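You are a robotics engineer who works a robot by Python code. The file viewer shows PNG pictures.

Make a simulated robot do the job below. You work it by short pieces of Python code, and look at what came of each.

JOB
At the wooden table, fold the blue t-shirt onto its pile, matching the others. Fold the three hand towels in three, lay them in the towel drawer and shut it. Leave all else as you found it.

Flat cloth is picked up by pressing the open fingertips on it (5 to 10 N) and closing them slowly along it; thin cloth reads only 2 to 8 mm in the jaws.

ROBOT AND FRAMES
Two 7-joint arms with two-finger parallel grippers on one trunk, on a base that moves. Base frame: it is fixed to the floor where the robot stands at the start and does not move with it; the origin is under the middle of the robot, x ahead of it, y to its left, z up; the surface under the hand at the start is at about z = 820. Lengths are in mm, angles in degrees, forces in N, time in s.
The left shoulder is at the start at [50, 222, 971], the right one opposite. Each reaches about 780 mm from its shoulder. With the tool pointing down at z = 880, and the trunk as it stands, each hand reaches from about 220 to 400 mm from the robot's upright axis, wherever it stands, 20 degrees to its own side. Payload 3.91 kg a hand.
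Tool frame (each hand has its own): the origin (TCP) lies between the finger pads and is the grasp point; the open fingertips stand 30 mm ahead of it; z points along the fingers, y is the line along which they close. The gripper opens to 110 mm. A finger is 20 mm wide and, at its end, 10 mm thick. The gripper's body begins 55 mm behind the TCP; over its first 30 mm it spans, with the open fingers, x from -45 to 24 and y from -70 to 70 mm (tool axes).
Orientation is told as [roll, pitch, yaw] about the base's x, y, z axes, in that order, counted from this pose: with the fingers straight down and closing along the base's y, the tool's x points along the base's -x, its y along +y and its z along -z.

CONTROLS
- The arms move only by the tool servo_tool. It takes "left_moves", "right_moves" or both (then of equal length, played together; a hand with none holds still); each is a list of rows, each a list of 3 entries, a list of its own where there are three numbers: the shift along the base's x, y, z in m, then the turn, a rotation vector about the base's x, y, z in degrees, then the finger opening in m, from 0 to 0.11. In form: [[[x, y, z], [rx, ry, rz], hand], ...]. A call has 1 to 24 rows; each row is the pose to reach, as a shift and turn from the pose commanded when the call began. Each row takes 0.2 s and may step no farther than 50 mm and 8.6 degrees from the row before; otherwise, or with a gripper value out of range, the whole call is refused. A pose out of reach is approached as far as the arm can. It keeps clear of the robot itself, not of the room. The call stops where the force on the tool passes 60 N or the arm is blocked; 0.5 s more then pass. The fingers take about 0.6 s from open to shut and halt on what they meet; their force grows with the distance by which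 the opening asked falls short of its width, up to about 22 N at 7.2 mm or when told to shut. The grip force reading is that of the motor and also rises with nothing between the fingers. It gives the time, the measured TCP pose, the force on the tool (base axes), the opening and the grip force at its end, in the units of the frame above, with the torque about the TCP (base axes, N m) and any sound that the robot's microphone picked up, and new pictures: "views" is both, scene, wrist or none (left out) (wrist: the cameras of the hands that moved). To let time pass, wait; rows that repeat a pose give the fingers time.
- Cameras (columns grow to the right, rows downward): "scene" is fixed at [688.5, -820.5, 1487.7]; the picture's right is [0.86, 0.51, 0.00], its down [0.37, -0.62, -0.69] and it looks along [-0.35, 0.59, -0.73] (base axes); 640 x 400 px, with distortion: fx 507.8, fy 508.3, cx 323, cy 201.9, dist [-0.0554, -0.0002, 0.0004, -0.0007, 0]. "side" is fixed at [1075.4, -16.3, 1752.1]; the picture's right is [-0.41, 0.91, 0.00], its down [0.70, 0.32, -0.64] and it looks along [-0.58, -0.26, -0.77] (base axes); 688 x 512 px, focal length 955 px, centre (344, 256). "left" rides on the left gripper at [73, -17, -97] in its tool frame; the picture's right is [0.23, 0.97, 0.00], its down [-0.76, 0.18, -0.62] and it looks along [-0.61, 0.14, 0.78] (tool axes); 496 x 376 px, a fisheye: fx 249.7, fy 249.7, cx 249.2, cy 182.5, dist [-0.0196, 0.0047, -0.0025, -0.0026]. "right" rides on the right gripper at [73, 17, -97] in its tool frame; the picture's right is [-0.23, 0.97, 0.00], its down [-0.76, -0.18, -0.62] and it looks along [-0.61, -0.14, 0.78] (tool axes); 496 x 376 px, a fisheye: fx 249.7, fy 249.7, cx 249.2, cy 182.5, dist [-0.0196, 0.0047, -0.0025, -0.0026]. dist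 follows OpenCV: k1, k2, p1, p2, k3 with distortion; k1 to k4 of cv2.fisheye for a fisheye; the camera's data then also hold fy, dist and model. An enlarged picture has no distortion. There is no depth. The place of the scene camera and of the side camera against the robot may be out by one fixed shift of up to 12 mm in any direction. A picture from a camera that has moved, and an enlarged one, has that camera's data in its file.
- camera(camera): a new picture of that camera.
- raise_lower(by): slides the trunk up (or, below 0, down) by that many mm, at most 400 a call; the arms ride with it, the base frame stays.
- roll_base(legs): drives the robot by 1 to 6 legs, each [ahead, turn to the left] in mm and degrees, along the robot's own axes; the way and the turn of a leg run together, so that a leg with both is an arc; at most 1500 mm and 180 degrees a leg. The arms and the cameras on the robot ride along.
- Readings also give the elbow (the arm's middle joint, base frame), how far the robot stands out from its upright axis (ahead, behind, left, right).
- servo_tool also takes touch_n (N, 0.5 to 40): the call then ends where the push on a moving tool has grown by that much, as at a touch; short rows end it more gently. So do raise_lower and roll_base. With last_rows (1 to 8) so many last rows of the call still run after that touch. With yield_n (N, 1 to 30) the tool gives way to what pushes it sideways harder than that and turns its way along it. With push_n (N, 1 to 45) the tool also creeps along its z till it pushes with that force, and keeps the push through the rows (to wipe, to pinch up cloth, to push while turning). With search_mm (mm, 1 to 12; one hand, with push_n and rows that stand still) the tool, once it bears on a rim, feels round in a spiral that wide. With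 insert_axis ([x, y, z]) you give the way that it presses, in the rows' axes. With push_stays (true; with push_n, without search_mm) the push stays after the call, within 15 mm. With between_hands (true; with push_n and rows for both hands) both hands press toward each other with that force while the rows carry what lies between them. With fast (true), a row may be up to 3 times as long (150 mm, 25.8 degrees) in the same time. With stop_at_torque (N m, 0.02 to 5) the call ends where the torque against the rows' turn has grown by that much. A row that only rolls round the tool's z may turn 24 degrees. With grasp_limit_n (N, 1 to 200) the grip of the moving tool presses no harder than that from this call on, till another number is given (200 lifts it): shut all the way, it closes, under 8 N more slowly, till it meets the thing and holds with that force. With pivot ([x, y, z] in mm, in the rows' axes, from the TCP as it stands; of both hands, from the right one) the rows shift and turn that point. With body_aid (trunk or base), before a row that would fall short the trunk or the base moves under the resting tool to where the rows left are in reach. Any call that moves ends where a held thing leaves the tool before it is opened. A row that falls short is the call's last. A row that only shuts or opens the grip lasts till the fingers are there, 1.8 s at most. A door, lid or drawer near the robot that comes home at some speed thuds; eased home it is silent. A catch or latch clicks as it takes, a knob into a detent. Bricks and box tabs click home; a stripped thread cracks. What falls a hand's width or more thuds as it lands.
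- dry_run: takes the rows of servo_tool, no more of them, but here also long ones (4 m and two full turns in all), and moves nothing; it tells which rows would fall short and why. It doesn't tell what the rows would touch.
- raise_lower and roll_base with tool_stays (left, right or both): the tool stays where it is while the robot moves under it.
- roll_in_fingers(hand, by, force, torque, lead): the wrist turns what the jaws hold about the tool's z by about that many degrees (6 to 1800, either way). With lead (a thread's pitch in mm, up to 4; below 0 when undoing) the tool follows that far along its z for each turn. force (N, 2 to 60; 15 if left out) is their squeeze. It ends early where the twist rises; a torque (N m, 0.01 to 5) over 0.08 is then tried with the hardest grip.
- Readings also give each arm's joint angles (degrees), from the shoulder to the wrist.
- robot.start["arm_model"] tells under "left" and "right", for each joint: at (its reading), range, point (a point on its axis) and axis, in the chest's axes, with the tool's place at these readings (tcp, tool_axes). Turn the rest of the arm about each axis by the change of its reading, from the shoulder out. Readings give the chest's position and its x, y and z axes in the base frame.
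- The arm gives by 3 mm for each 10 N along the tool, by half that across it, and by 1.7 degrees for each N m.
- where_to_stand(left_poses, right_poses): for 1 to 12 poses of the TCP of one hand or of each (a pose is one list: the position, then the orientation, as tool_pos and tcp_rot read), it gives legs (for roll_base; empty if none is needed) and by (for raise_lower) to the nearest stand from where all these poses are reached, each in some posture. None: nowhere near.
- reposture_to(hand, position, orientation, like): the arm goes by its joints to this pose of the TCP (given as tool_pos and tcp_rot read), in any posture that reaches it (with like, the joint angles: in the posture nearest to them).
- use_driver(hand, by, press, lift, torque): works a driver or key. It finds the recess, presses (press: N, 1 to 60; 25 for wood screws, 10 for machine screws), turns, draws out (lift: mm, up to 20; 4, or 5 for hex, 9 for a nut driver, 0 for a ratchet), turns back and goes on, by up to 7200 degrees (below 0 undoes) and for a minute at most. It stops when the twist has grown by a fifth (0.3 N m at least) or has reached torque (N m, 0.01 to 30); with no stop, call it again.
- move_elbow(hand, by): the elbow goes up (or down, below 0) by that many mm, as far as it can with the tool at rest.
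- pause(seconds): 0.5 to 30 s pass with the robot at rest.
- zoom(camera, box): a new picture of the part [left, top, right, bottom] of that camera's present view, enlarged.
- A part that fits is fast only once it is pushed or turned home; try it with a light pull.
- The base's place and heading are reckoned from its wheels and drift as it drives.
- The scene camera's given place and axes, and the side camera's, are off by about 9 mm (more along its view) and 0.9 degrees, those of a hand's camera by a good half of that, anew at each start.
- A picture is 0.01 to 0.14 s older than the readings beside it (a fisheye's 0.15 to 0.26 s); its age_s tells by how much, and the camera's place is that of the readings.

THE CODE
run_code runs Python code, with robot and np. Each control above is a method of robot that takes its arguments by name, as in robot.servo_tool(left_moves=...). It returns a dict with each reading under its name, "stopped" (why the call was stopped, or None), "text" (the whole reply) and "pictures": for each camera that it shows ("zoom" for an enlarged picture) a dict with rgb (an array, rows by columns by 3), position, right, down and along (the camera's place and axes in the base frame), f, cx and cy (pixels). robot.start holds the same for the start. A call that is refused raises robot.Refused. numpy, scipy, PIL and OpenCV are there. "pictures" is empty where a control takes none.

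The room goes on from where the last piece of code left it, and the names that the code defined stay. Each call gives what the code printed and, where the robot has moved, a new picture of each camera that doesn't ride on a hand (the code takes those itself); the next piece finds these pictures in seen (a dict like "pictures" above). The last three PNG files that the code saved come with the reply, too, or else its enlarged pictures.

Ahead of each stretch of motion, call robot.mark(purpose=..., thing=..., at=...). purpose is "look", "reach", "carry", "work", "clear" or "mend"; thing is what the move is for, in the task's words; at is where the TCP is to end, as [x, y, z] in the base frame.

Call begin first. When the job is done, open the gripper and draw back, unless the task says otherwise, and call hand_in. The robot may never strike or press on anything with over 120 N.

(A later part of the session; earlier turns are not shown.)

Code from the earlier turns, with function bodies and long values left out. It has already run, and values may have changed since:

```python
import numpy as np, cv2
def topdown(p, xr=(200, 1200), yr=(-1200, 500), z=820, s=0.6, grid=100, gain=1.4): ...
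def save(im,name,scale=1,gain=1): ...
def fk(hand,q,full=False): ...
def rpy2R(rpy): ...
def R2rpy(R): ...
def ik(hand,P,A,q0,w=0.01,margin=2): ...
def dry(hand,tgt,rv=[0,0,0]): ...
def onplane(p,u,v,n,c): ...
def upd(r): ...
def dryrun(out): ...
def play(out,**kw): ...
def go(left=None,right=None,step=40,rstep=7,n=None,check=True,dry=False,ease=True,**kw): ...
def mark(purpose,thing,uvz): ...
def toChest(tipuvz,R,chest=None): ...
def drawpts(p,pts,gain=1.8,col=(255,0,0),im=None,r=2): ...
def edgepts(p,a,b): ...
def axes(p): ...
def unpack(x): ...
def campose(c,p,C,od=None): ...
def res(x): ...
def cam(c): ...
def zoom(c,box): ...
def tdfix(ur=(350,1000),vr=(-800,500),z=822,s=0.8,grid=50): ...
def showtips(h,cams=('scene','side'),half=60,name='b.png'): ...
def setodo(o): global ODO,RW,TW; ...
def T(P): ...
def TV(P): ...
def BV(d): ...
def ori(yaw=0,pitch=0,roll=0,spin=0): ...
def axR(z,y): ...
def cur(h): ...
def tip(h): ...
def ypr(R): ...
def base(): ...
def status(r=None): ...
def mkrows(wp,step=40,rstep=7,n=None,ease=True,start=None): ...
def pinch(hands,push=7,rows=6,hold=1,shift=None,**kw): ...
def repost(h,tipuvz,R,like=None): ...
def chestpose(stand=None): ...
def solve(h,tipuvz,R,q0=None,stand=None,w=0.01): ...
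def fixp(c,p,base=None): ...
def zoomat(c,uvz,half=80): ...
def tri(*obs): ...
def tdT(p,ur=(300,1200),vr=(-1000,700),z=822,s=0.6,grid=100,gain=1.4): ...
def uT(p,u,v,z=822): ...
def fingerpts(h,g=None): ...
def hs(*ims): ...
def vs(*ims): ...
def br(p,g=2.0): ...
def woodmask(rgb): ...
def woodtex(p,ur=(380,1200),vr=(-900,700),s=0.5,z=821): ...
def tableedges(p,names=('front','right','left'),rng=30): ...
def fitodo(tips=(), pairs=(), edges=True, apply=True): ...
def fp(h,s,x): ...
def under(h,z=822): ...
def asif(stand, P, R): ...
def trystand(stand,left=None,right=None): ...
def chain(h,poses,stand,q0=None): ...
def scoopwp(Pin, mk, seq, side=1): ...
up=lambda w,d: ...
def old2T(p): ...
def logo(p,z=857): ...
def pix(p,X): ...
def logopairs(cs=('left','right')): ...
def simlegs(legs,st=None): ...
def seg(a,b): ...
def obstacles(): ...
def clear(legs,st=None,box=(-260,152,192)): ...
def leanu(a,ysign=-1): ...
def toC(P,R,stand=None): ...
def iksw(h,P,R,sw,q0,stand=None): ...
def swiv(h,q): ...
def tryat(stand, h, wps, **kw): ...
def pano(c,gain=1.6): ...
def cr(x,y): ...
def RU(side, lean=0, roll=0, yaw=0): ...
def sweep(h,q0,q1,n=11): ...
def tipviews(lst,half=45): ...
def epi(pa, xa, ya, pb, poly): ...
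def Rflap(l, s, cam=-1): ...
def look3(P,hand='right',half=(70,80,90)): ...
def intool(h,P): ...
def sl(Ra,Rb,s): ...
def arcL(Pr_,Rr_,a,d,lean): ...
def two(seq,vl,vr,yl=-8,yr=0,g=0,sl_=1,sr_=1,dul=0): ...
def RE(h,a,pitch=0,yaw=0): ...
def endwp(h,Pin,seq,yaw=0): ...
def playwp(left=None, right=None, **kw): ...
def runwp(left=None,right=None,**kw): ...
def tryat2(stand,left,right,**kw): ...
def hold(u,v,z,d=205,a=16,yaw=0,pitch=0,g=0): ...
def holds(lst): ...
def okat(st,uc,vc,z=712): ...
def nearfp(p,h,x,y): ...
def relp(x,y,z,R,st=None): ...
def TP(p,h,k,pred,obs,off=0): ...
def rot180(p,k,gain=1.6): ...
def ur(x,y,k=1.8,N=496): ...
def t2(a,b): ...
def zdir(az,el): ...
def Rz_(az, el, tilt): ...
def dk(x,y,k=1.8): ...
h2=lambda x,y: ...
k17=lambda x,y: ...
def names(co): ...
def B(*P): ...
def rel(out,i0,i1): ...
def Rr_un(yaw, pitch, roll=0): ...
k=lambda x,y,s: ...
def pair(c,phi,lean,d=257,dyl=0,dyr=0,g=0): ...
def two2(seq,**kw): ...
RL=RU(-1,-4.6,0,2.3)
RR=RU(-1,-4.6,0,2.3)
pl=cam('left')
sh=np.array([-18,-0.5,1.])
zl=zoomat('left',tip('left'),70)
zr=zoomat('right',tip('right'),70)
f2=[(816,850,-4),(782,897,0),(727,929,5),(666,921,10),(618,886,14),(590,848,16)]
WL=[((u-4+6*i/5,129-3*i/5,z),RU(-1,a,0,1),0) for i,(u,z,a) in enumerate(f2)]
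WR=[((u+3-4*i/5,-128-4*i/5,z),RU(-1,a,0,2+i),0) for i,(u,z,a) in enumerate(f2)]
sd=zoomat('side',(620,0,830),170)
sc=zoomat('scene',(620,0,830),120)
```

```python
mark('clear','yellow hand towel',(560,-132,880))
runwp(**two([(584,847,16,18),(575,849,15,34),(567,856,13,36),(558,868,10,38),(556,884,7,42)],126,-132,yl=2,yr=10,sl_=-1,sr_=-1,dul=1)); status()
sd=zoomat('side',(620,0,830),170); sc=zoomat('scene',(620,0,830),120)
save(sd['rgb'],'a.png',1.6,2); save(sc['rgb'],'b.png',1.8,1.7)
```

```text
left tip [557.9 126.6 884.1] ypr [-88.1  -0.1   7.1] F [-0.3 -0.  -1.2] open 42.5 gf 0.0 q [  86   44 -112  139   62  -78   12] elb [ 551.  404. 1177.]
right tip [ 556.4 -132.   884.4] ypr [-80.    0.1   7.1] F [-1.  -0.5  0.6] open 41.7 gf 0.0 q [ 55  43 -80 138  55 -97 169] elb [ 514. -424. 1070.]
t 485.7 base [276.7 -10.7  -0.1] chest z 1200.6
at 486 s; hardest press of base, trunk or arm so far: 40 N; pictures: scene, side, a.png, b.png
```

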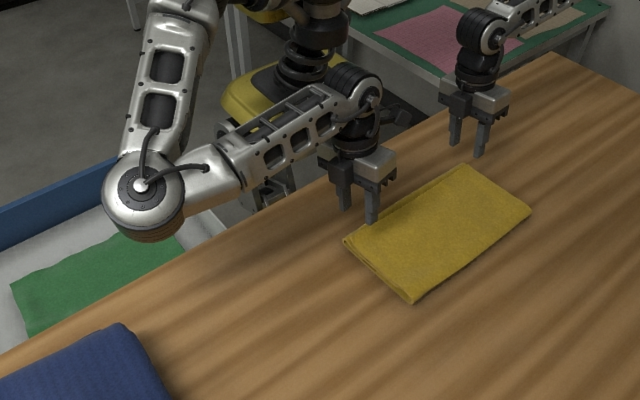

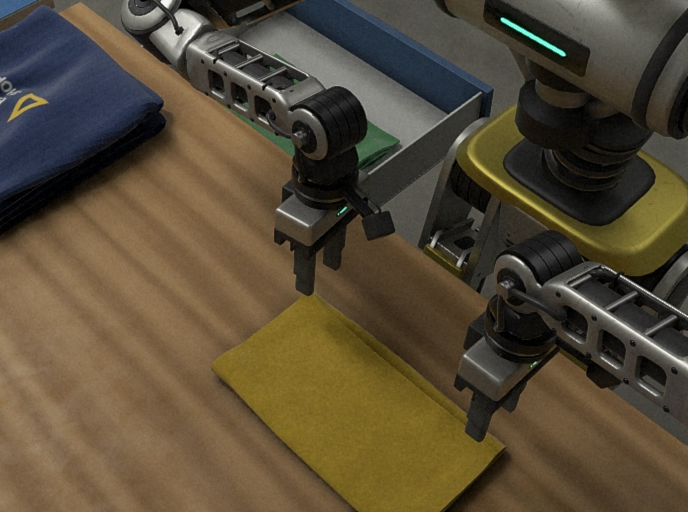

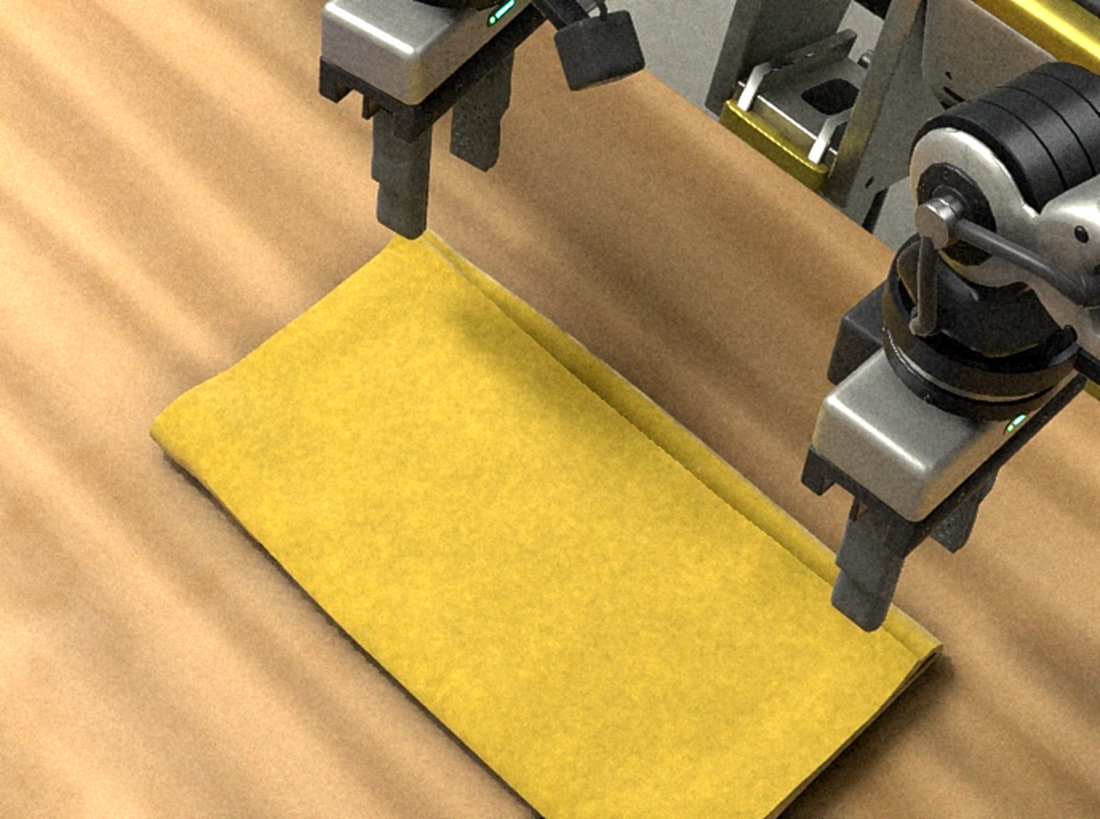

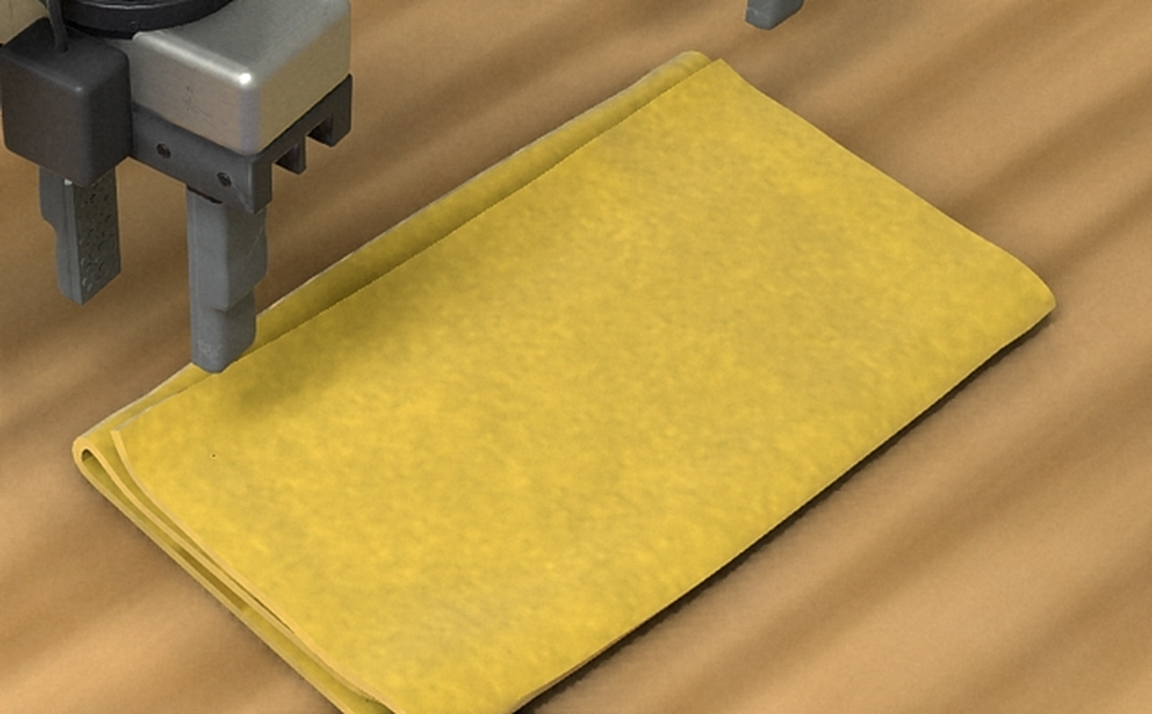

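```python
for p in [(74,452),(692,52),(1055,300),(115,431),(720,60),(850,140),(250,620)]: print('sc',p,np.round(uT(sc,*k(*p,1.8),829)))
for p in [(150,432),(941,648),(430,232),(280,322),(850,737)]: print('sd',p,np.round(uT(sd,*k(*p,1.6),830)))
```

```text
sc (74, 452) [ 549. -156.  829.]
sc (692, 52) [543. 150. 829.]
sc (1055, 300) [704. 151. 829.]
sc (115, 431) [ 550. -140.  829.]
sc (720, 60) [553. 155. 829.]
sc (850, 140) [610. 159. 829.]
sc (250, 620) [ 632. -156.  829.]
sd (150, 432) [ 704. -155.  830.]
sd (941, 648) [545. 144. 830.]
sd (430, 232) [ 547. -149.  830.]
sd (280, 322) [ 628. -159.  830.]
sd (850, 737) [600. 144. 830.]
at 486 s; hardest press of base, trunk or arm so far: 40 N; pictures: none, as the robot has not moved
```

```python
PL=(624,103,830); PR=(626,-110,830)
eL=endwp('left',PL,[(53,10,53)])[0]; eR=endwp('right',PR,[(53,10,53)])[0]
Rl0=cur('left')[1]; Rr0=cur('right')[1]
WL=[(eL[0]+[-15,2,55],sl(Rl0,eL[1],0.7),50),(eL[0]+[0,2,24],eL[1],53),eL]
WR=[(eR[0]+[-15,-2,55],sl(Rr0,eR[1],0.7),50),(eR[0]+[0,-2,24],eR[1],53),eR]
mark('reach','yellow hand towel',eR[0])
go(left=WL,right=WR,step=22,rstep=8); status()
sd=zoomat('side',(620,0,830),170); sc=zoomat('scene',(620,0,830),120)
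zl=zoomat('left',tip('left'),80); zr=zoomat('right',tip('right'),80)
save(sc['rgb'],'b.png',1.8,1.7); save(np.hstack([zl['rgb'],zr['rgb']]),'c.png',1.5,1.7)
```

```text
left tip [623.7 129.  826.5] ypr [ -0.3   0.1 -10. ] F [-0.6  0.7  1.6] open 51.5 gf 0.1 q [  74   49 -103  117   71  -63   71] elb [ 526.  422. 1136.]
right tip [ 625.9 -136.7  827. ] ypr [-0.  -0.3 10. ] F [-1.6 -1.1  7.4] open 53.8 gf 0.4 q [ 61  47 -88 116  67 -72  70] elb [ 516. -437. 1094.]
t 488.9 base [276.7 -10.7  -0.2] chest z 1199.9
at 489 s; hardest press of base, trunk or arm so far: 40 N; pictures: scene, side, b.png, c.png
```

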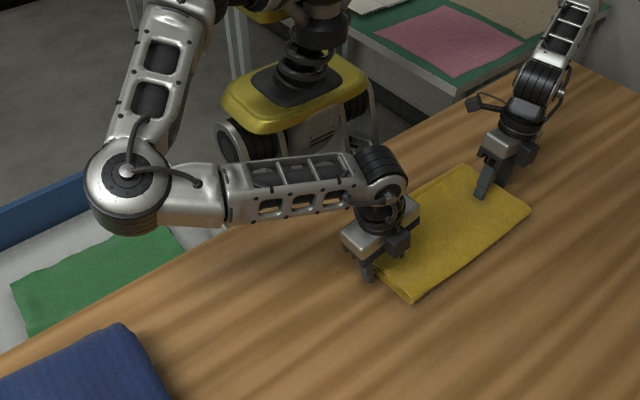

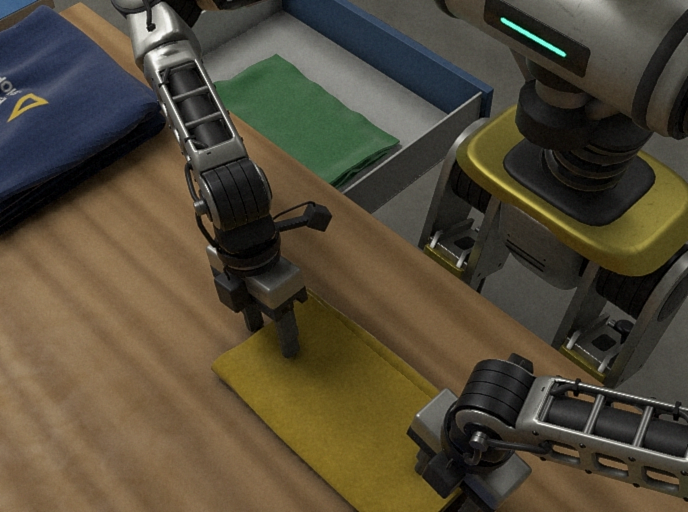

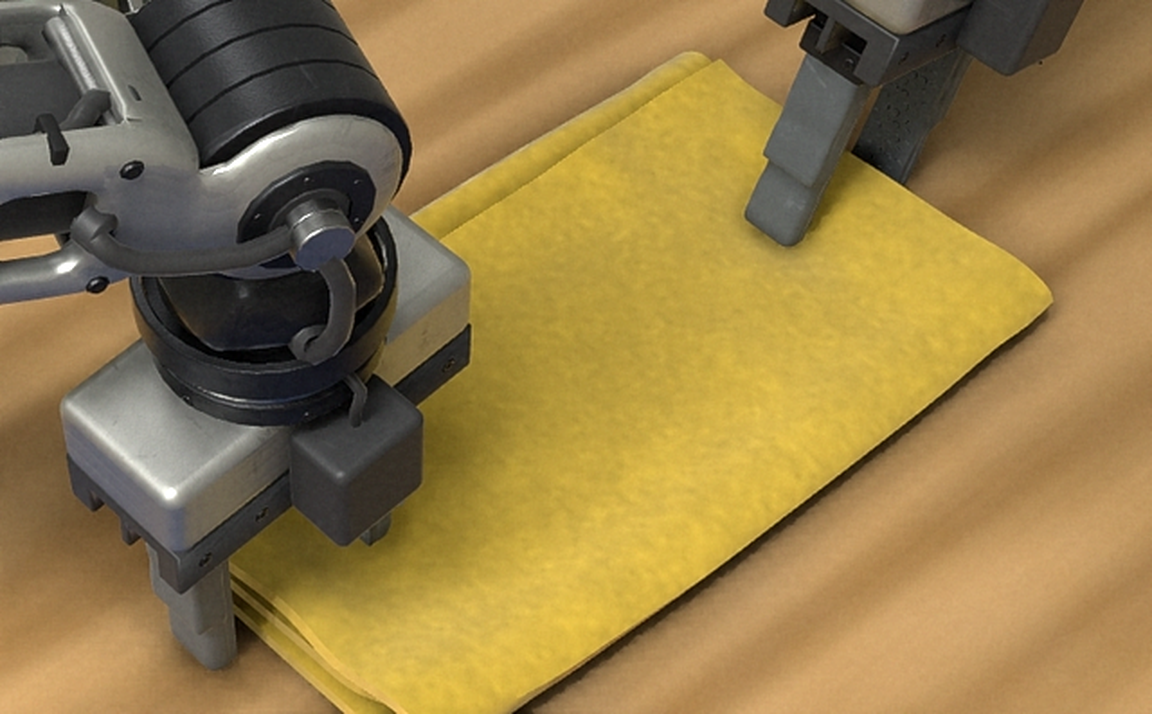

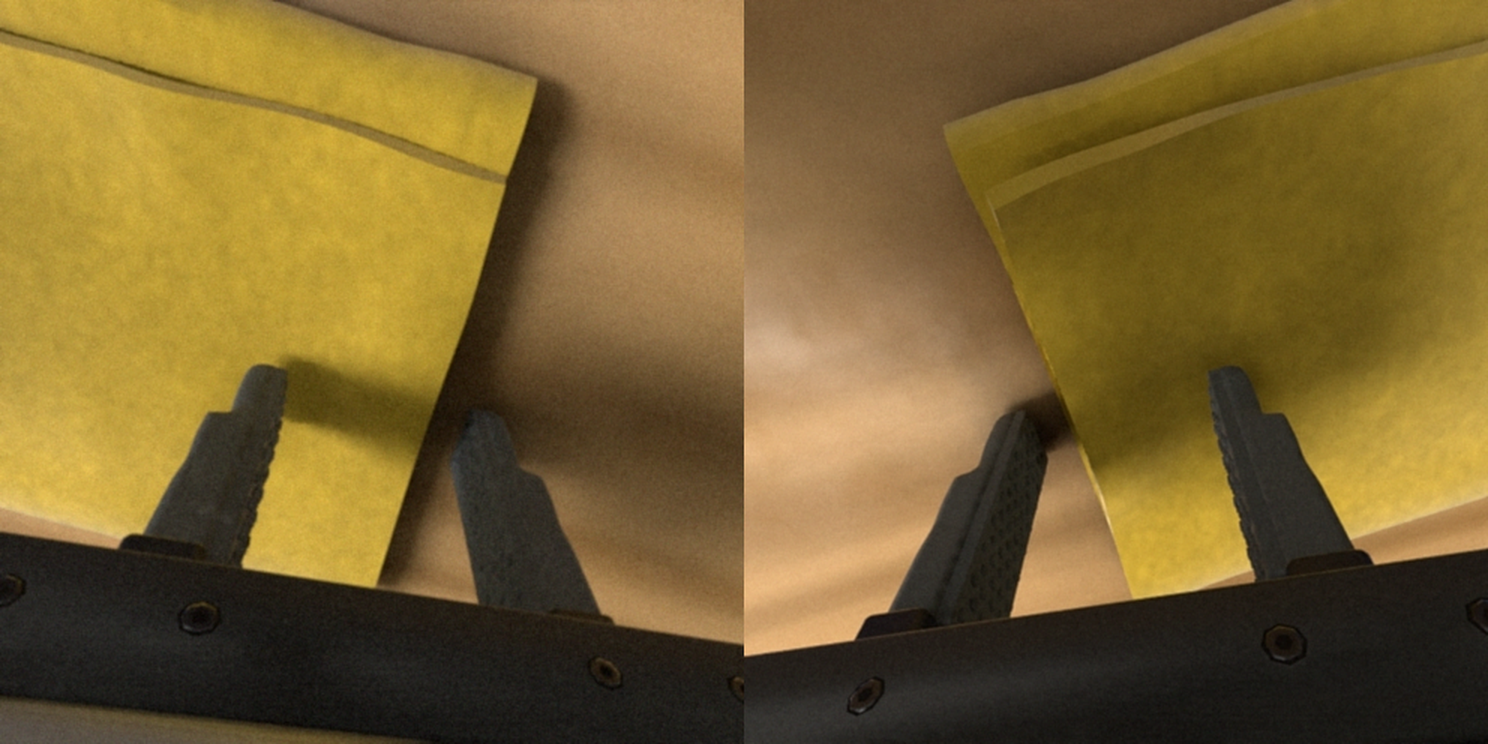

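```python
sq=[(46,11.8,46),(39,13.8,39),(32,16,32),(25,18.5,25),(19,20,16),(16,20,0),(16,20,0)]
runwp(left=endwp('left',(624,103,829.2),sq),right=endwp('right',PR,sq)); status()
sc=zoomat('scene',(620,0,830),120)
zl=zoomat('left',tip('left'),80); zr=zoomat('right',tip('right'),80)
save(sc['rgb'],'b.png',1.8,1.7); save(np.hstack([zl['rgb'],zr['rgb']]),'c.png',1.5,1.7)
```

```text
left tip [624.  110.9 827.3] ypr [  0.3   0.1 -20. ] F [-0.8  1.6  5.6] open 8.6 gf 16.2 q [  70   52 -101  116   75  -54   66] elb [ 511.  433. 1129.]
right tip [ 626.7 -116.7  827.8] ypr [ 0.2 -0.2 20.2] F [-0.5 -2.6  5.4] open 13.3 gf 21.9 q [ 57  49 -85 115  71 -62  64] elb [ 501. -447. 1088.]
t 490.7 base [276.7 -10.7  -0.1] chest z 1199.7
at 491 s; hardest press of base, trunk or arm so far: 40 N; pictures: scene, side, b.png, c.png
```

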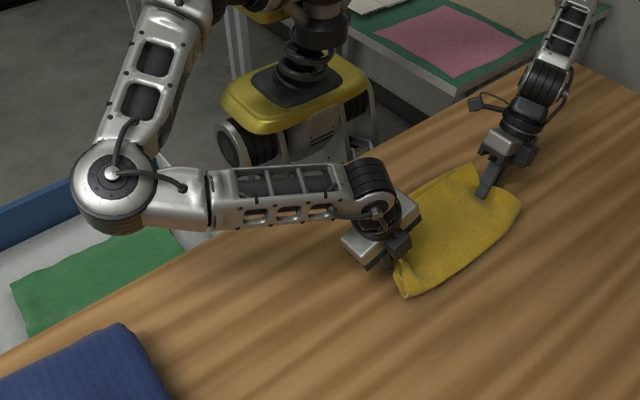

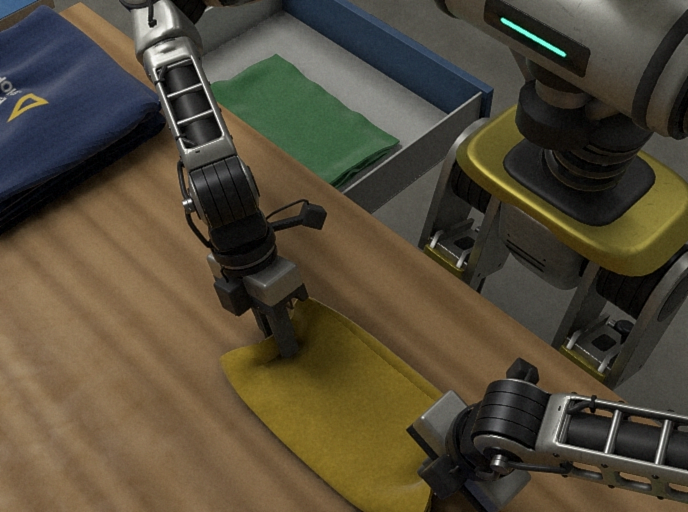

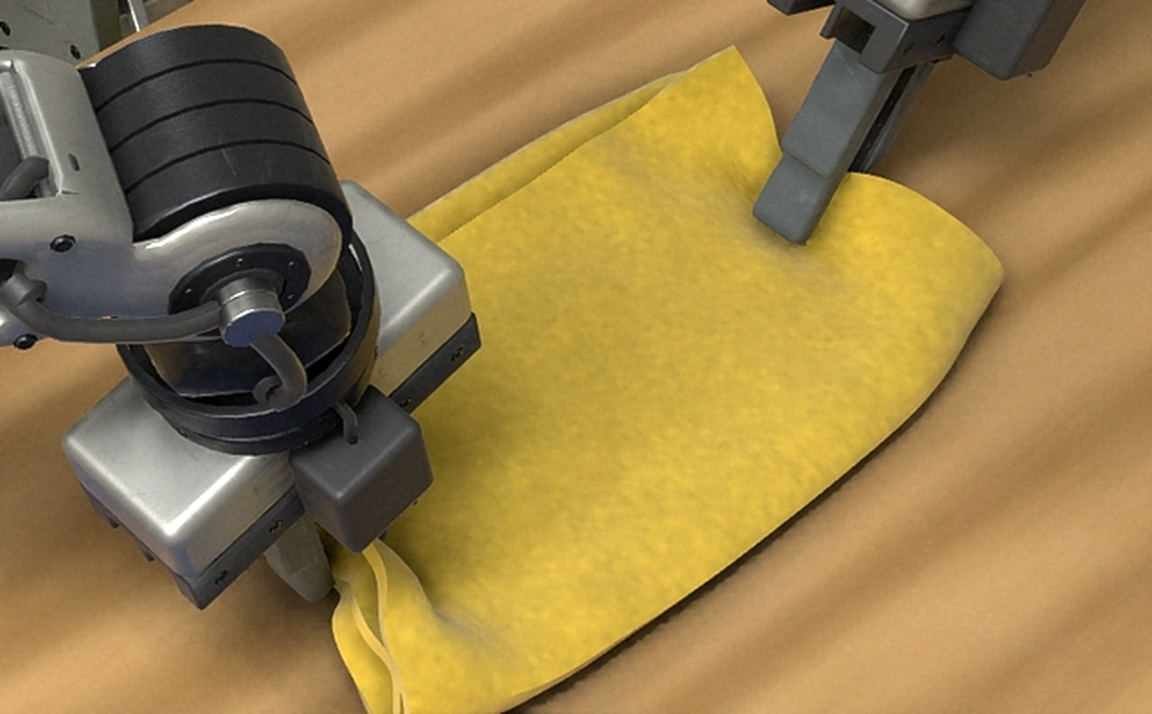

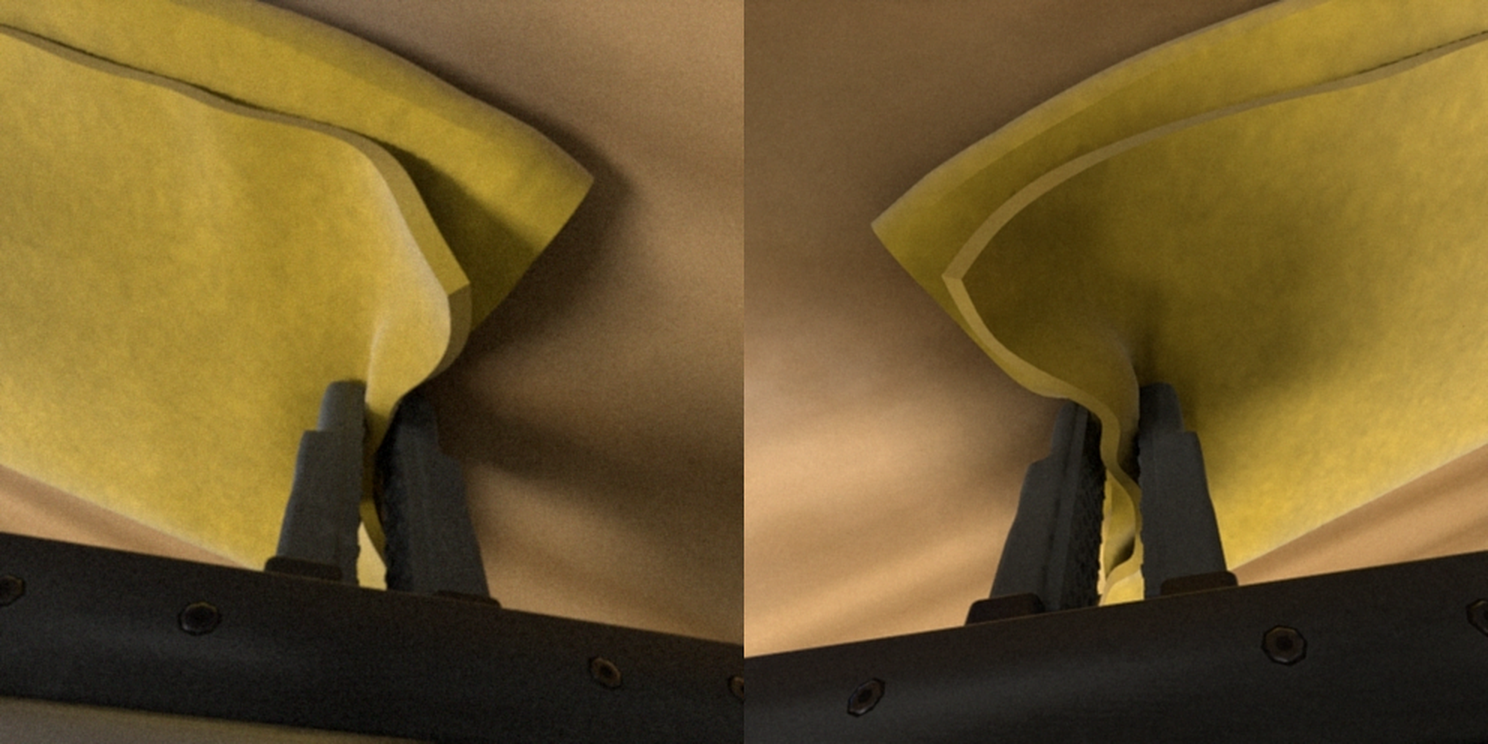

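```python
mark('carry','yellow hand towel',(626,-112,940))
go(**holds([(625,-3,870,226,19)]),step=15); status()
sc=zoomat('scene',(620,0,850),120); sd=zoomat('side',(620,60,850),130)
zl=zoomat('left',tip('left'),110); zr=zoomat('right',tip('right'),110)
save(sd['rgb'],'a.png',1.6,2);save(sc['rgb'],'b.png',1.8,1.7); save(np.hstack([zl['rgb'],zr['rgb']]),'c.png',1.5,1.7)
```

```text
left tip [624.6 109.6 868. ] ypr [ -0.3   0.  -18.9] F [-2.5  0.4 -1.1] open 8.2 gf 15.3 q [ 75  53 -98 120  79 -60  67] elb [ 511.  437. 1146.]
right tip [ 624.  -116.4  867.8] ypr [-0.2  0.3 18.8] F [-0.4 -0.1  0.6] open 11.7 gf 20.4 q [ 61  50 -83 120  74 -69  68] elb [ 506. -449. 1103.]
t 492.0 base [276.7 -10.7  -0.1] chest z 1199.7
at 492 s; hardest press of base, trunk or arm so far: 40 N; pictures: scene, side, a.png, b.png, c.png
```

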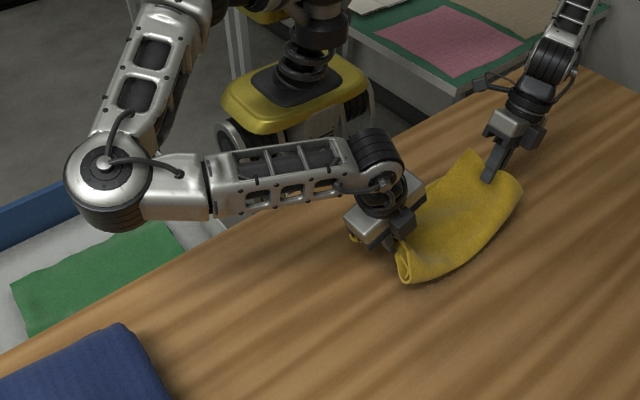

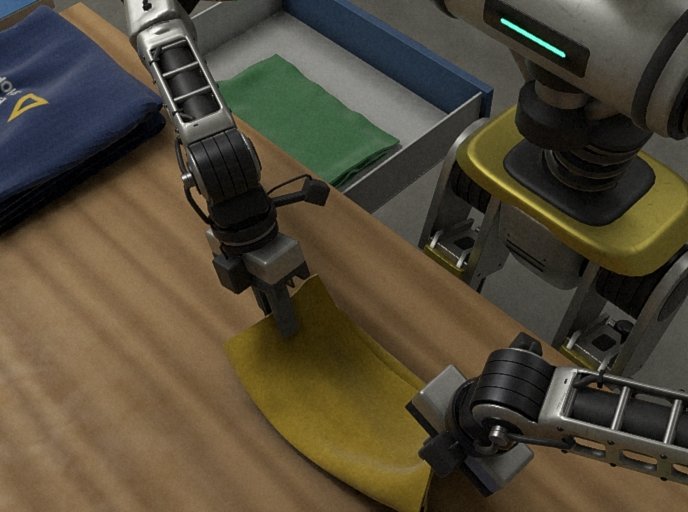

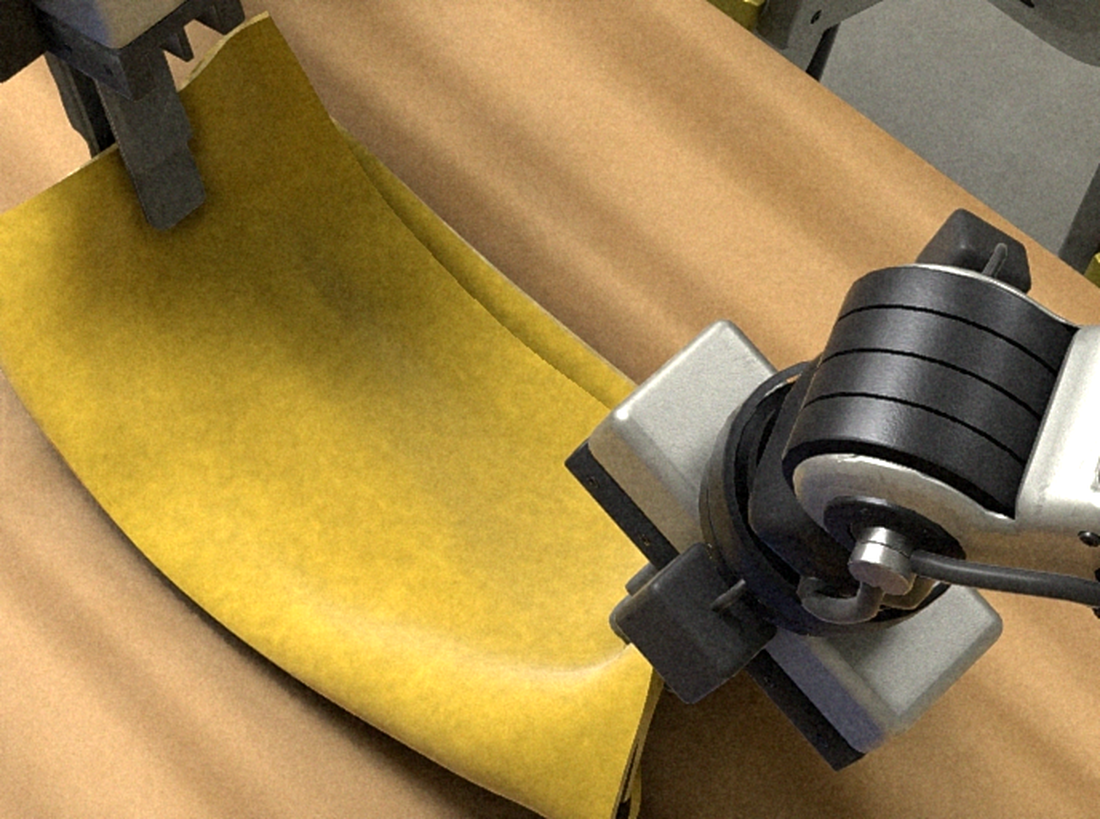

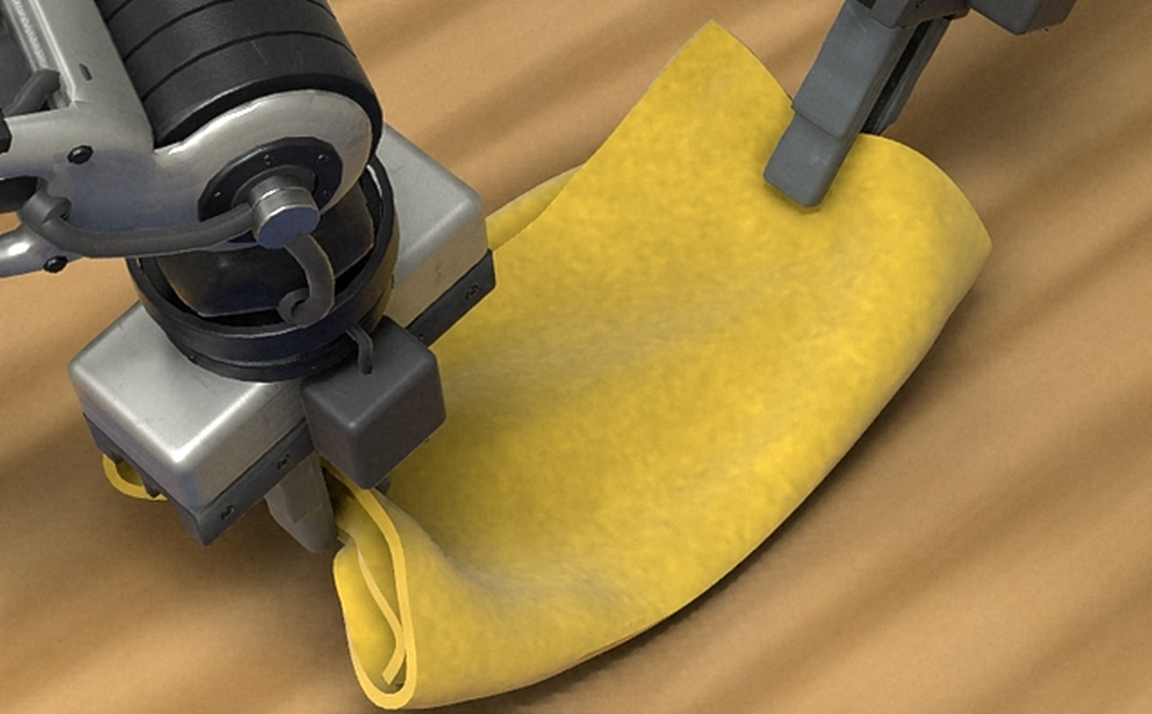

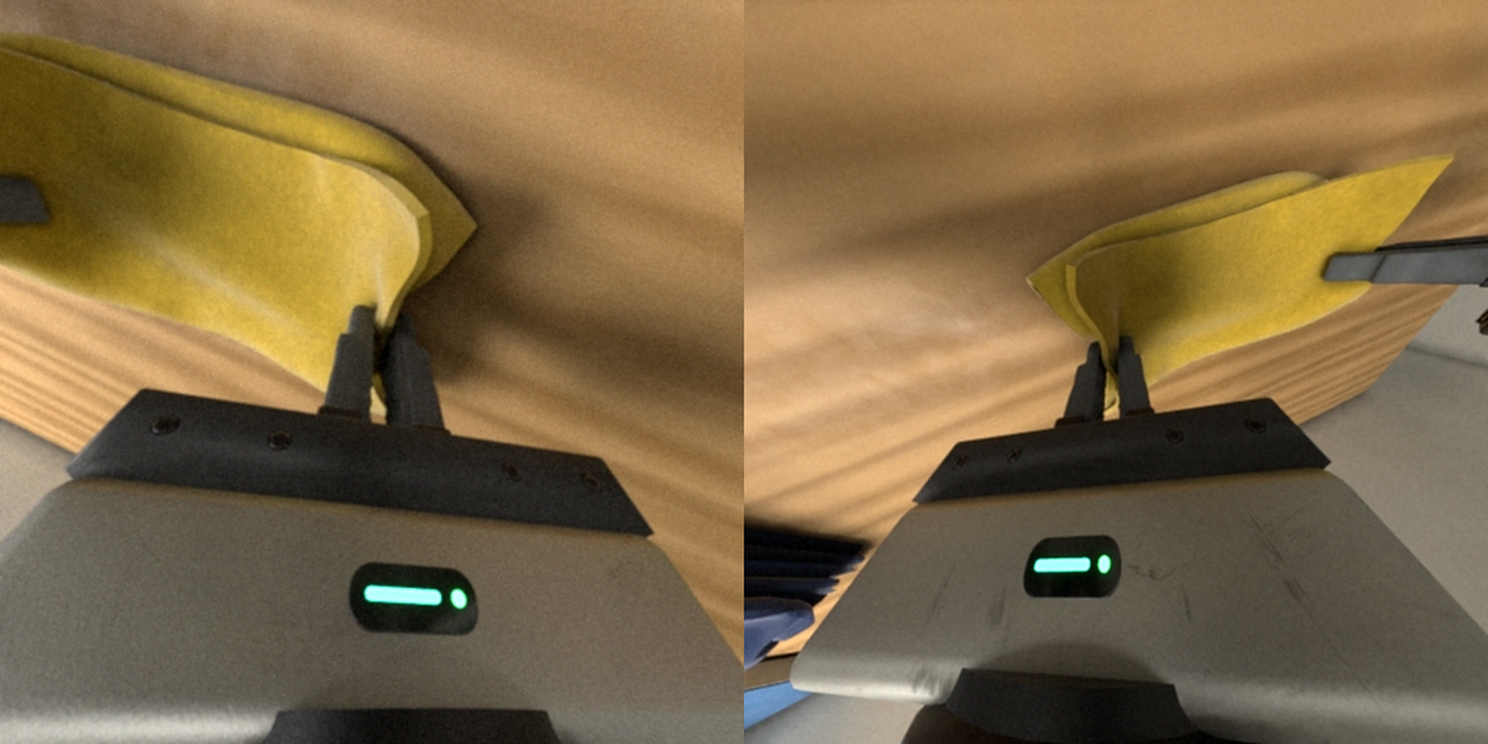

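```python
sd=zoomat('side',(670,125,850),55); zl=zoomat('left',(590,130,845),50)
save(sd['rgb'],'a.png',1.6,3); save(zl['rgb'],'b.png',2,2.6)
```

```text
at 492 s; hardest press of base, trunk or arm so far: 40 N; pictures: a.png, b.png
```

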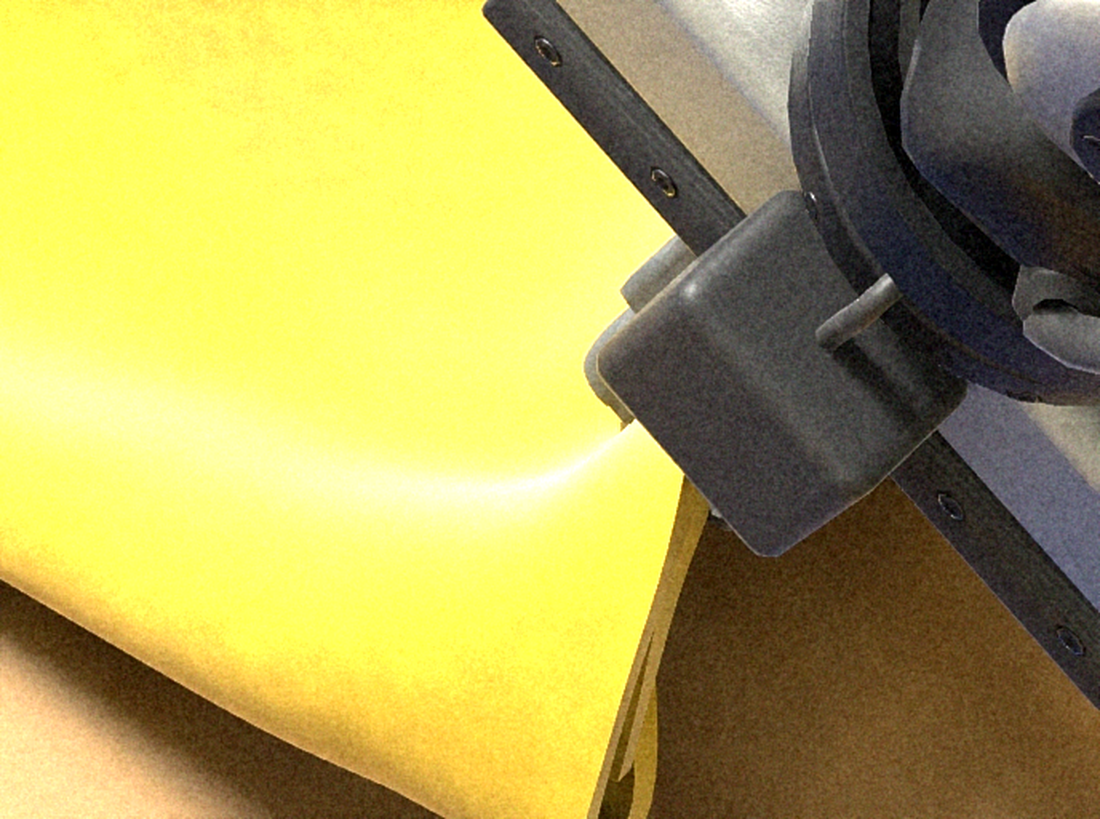

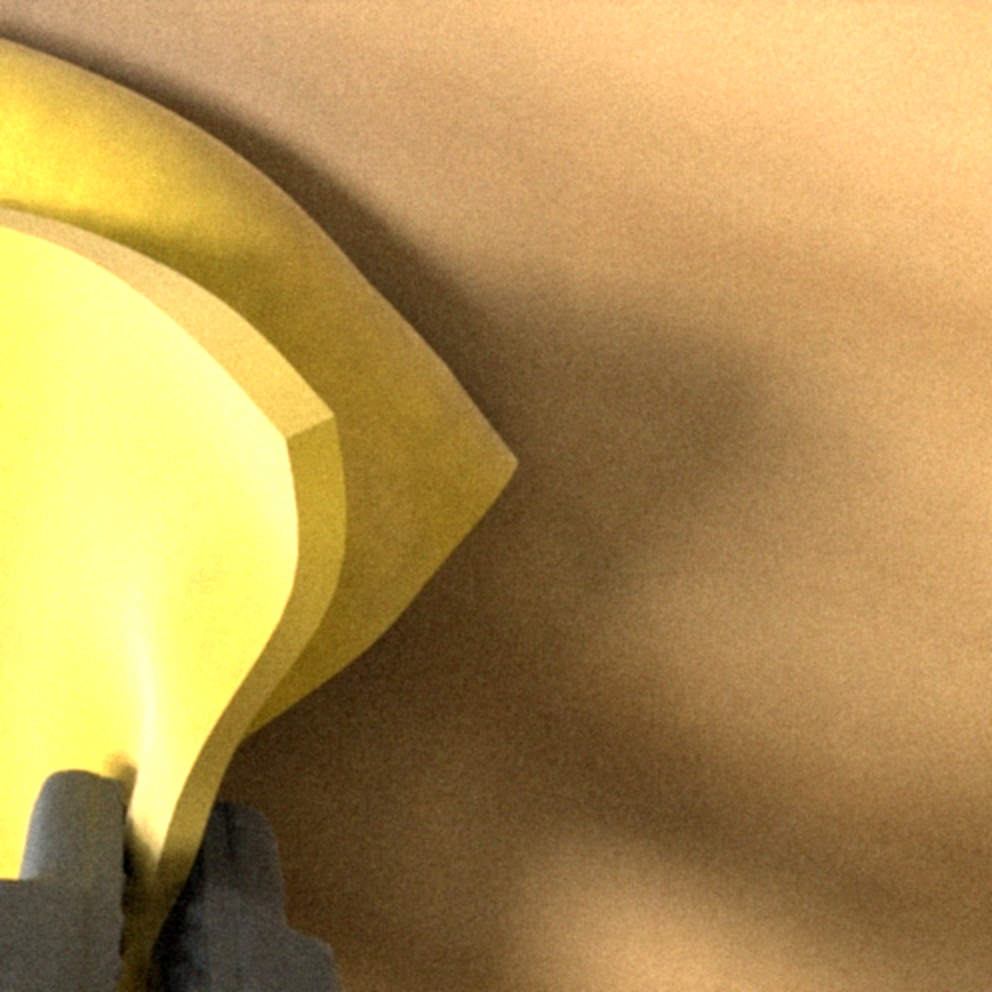

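```python
go(**holds([(622,-3,942,218,18)]),step=25); status()
print({k_:(np.round(v_.min(0)),np.round(v_.max(0))) for k_,v_ in obstacles().items()})
for legs in ([[-125,0],[-70,-34]],[[-110,-5],[-85,-30]],[[-195,-35]],[[-100,-8],[-95,-27]]):
    print(legs); clear(legs)
print('green trip'); clear([[-125,0],[-70,-34]],st=(270,3,-2))
```

```text
left tip [622.4 106.5 941.7] ypr [  0.3   0.  -18.2] F [-1.6  0.4  0.7] open 8.2 gf 15.3 q [ 84  55 -93 126  88 -68  70] elb [ 513.  441. 1178.]
right tip [ 622.6 -111.4  942.3] ypr [-0.   0.2 17.7] F [-1.4  0.3  0.1] open 11.7 gf 19.5 q [ 70  49 -77 125  83 -78  73] elb [ 520. -447. 1131.]
t 493.4 base [276.7 -10.7  -0.1] chest z 1199.8
{'handle': (array([  20., -580.]), array([  20., -430.])), 'drawer': (array([  59., -775.]), array([ 460., -235.])), 'rail': (array([ 462., -847.]), array([470., 680.])), 'green': (array([-900.,  325.]), array([380., 325.])), 'blue': (array([  430., -2000.]), array([ 430., -880.])), 'legR': (array([ 420., -845.]), array([ 420., -800.]))}
[[-125, 0], [-70, -34]]
end [ 85.8   9.9 -34.1] {'handle': (228, 213, 213), 'drawer': (32, -1, 2), 'rail': (36, 64, 146), 'green': (143, 11, 11), 'blue': (677, 678, 723), 'legR': (597, 597, 648)}
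[[-110, -5], [-85, -30]]
end [ 88.   23.2 -35.1] {'handle': (228, 224, 224), 'drawer': (32, 6, 14), 'rail': (36, 56, 142), 'green': (143, -1, -1), 'blue': (677, 675, 736), 'legR': (597, 594, 660)}
[[-195, -35]]
end [ 93.7  47.4 -35.1] {'handle': (228, 245, 249), 'drawer': (32, 11, 38), 'rail': (36, 46, 136), 'green': (143, -20, -20), 'blue': (677, 665, 755), 'legR': (597, 584, 679)}
[[-100, -8], [-95, -27]]
end [ 89.5  31.1 -35.1] {'handle': (228, 232, 232), 'drawer': (32, 9, 22), 'rail': (36, 53, 141), 'green': (143, -9, -9), 'blue': (677, 672, 742), 'legR': (597, 591, 667)}
green trip
end [ 79.9  29.8 -36. ] {'handle': (249, 226, 226), 'drawer': (41, 15, 20), 'rail': (36, 65, 149), 'green': (121, -8, -8), 'blue': (686, 688, 747), 'legR': (606, 608, 672)}
at 494 s; hardest press of base, trunk or arm so far: 40 N; pictures: scene, side
```

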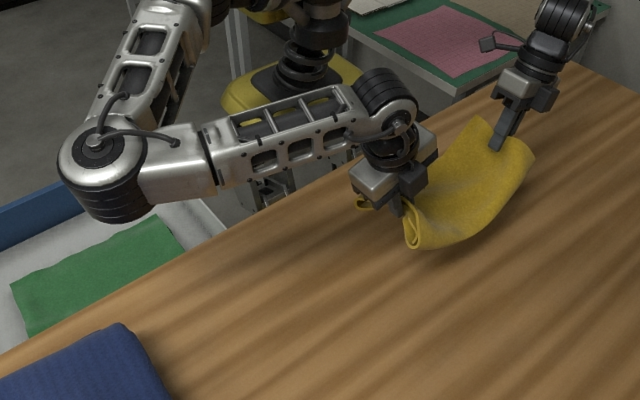

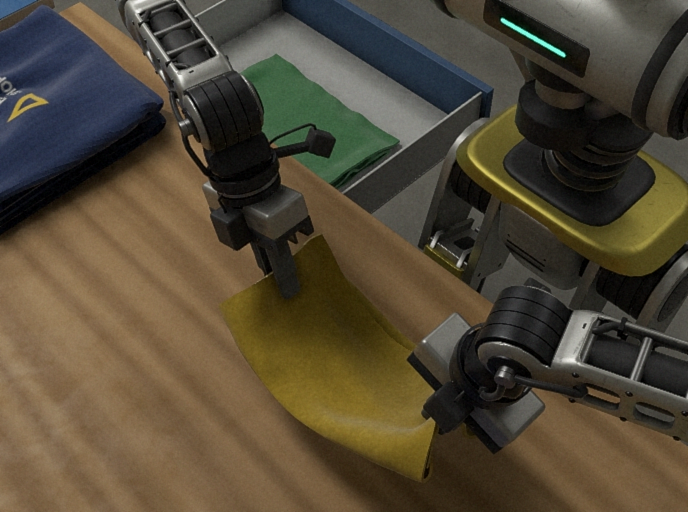

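```python
legs=[[-112,-5],[-92,-31]]; clear(legs)
mark('carry','yellow hand towel',(272,-595,750))
r=upd(robot.roll_base(legs=legs)); print(r['stopped']); status()
tv,ims=tipviews([('left','scene'),('left','side'),('right','scene'),('right','side')])
import cv2
save(np.vstack([np.hstack([cv2.resize(i,(640,440)) for i in ims[:2]]),np.hstack([cv2.resize(i,(640,440)) for i in ims[2:]])]),'a.png')
print([i.shape for i in ims],[t['rgb'].shape for t in tv])
```

```text
end [ 79.8  26.4 -36.1] {'handle': (228, 223, 223), 'drawer': (32, 6, 17), 'rail': (36, 56, 149), 'green': (143, -5, -5), 'blue': (677, 675, 744), 'legR': (597, 594, 669)}
None
left tip [437.9 -79.9 941.6] ypr [-35.1   0.2 -18.2] F [-1.1  1.  -1.2] open 7.8 gf 14.6 q [ 84  54 -93 126  88 -68  70] elb [ 542.  256. 1178.]
right tip [ 312.7 -258.1  942.1] ypr [-35.3   0.1  17.8] F [-1.6  1.4  0.6] open 11.3 gf 18.0 q [ 69  50 -77 125  83 -78  73] elb [  35. -475. 1130.]
t 496.5 base [ 86.2  23.  -35.3] chest z 1199.9
[(397, 640, 3), (512, 688, 3), (397, 640, 3), (512, 688, 3)] [(397, 640, 3), (512, 688, 3), (397, 640, 3), (512, 688, 3)]
at 497 s; hardest press of base, trunk or arm so far: 40 N; pictures: scene, side, a.png
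```

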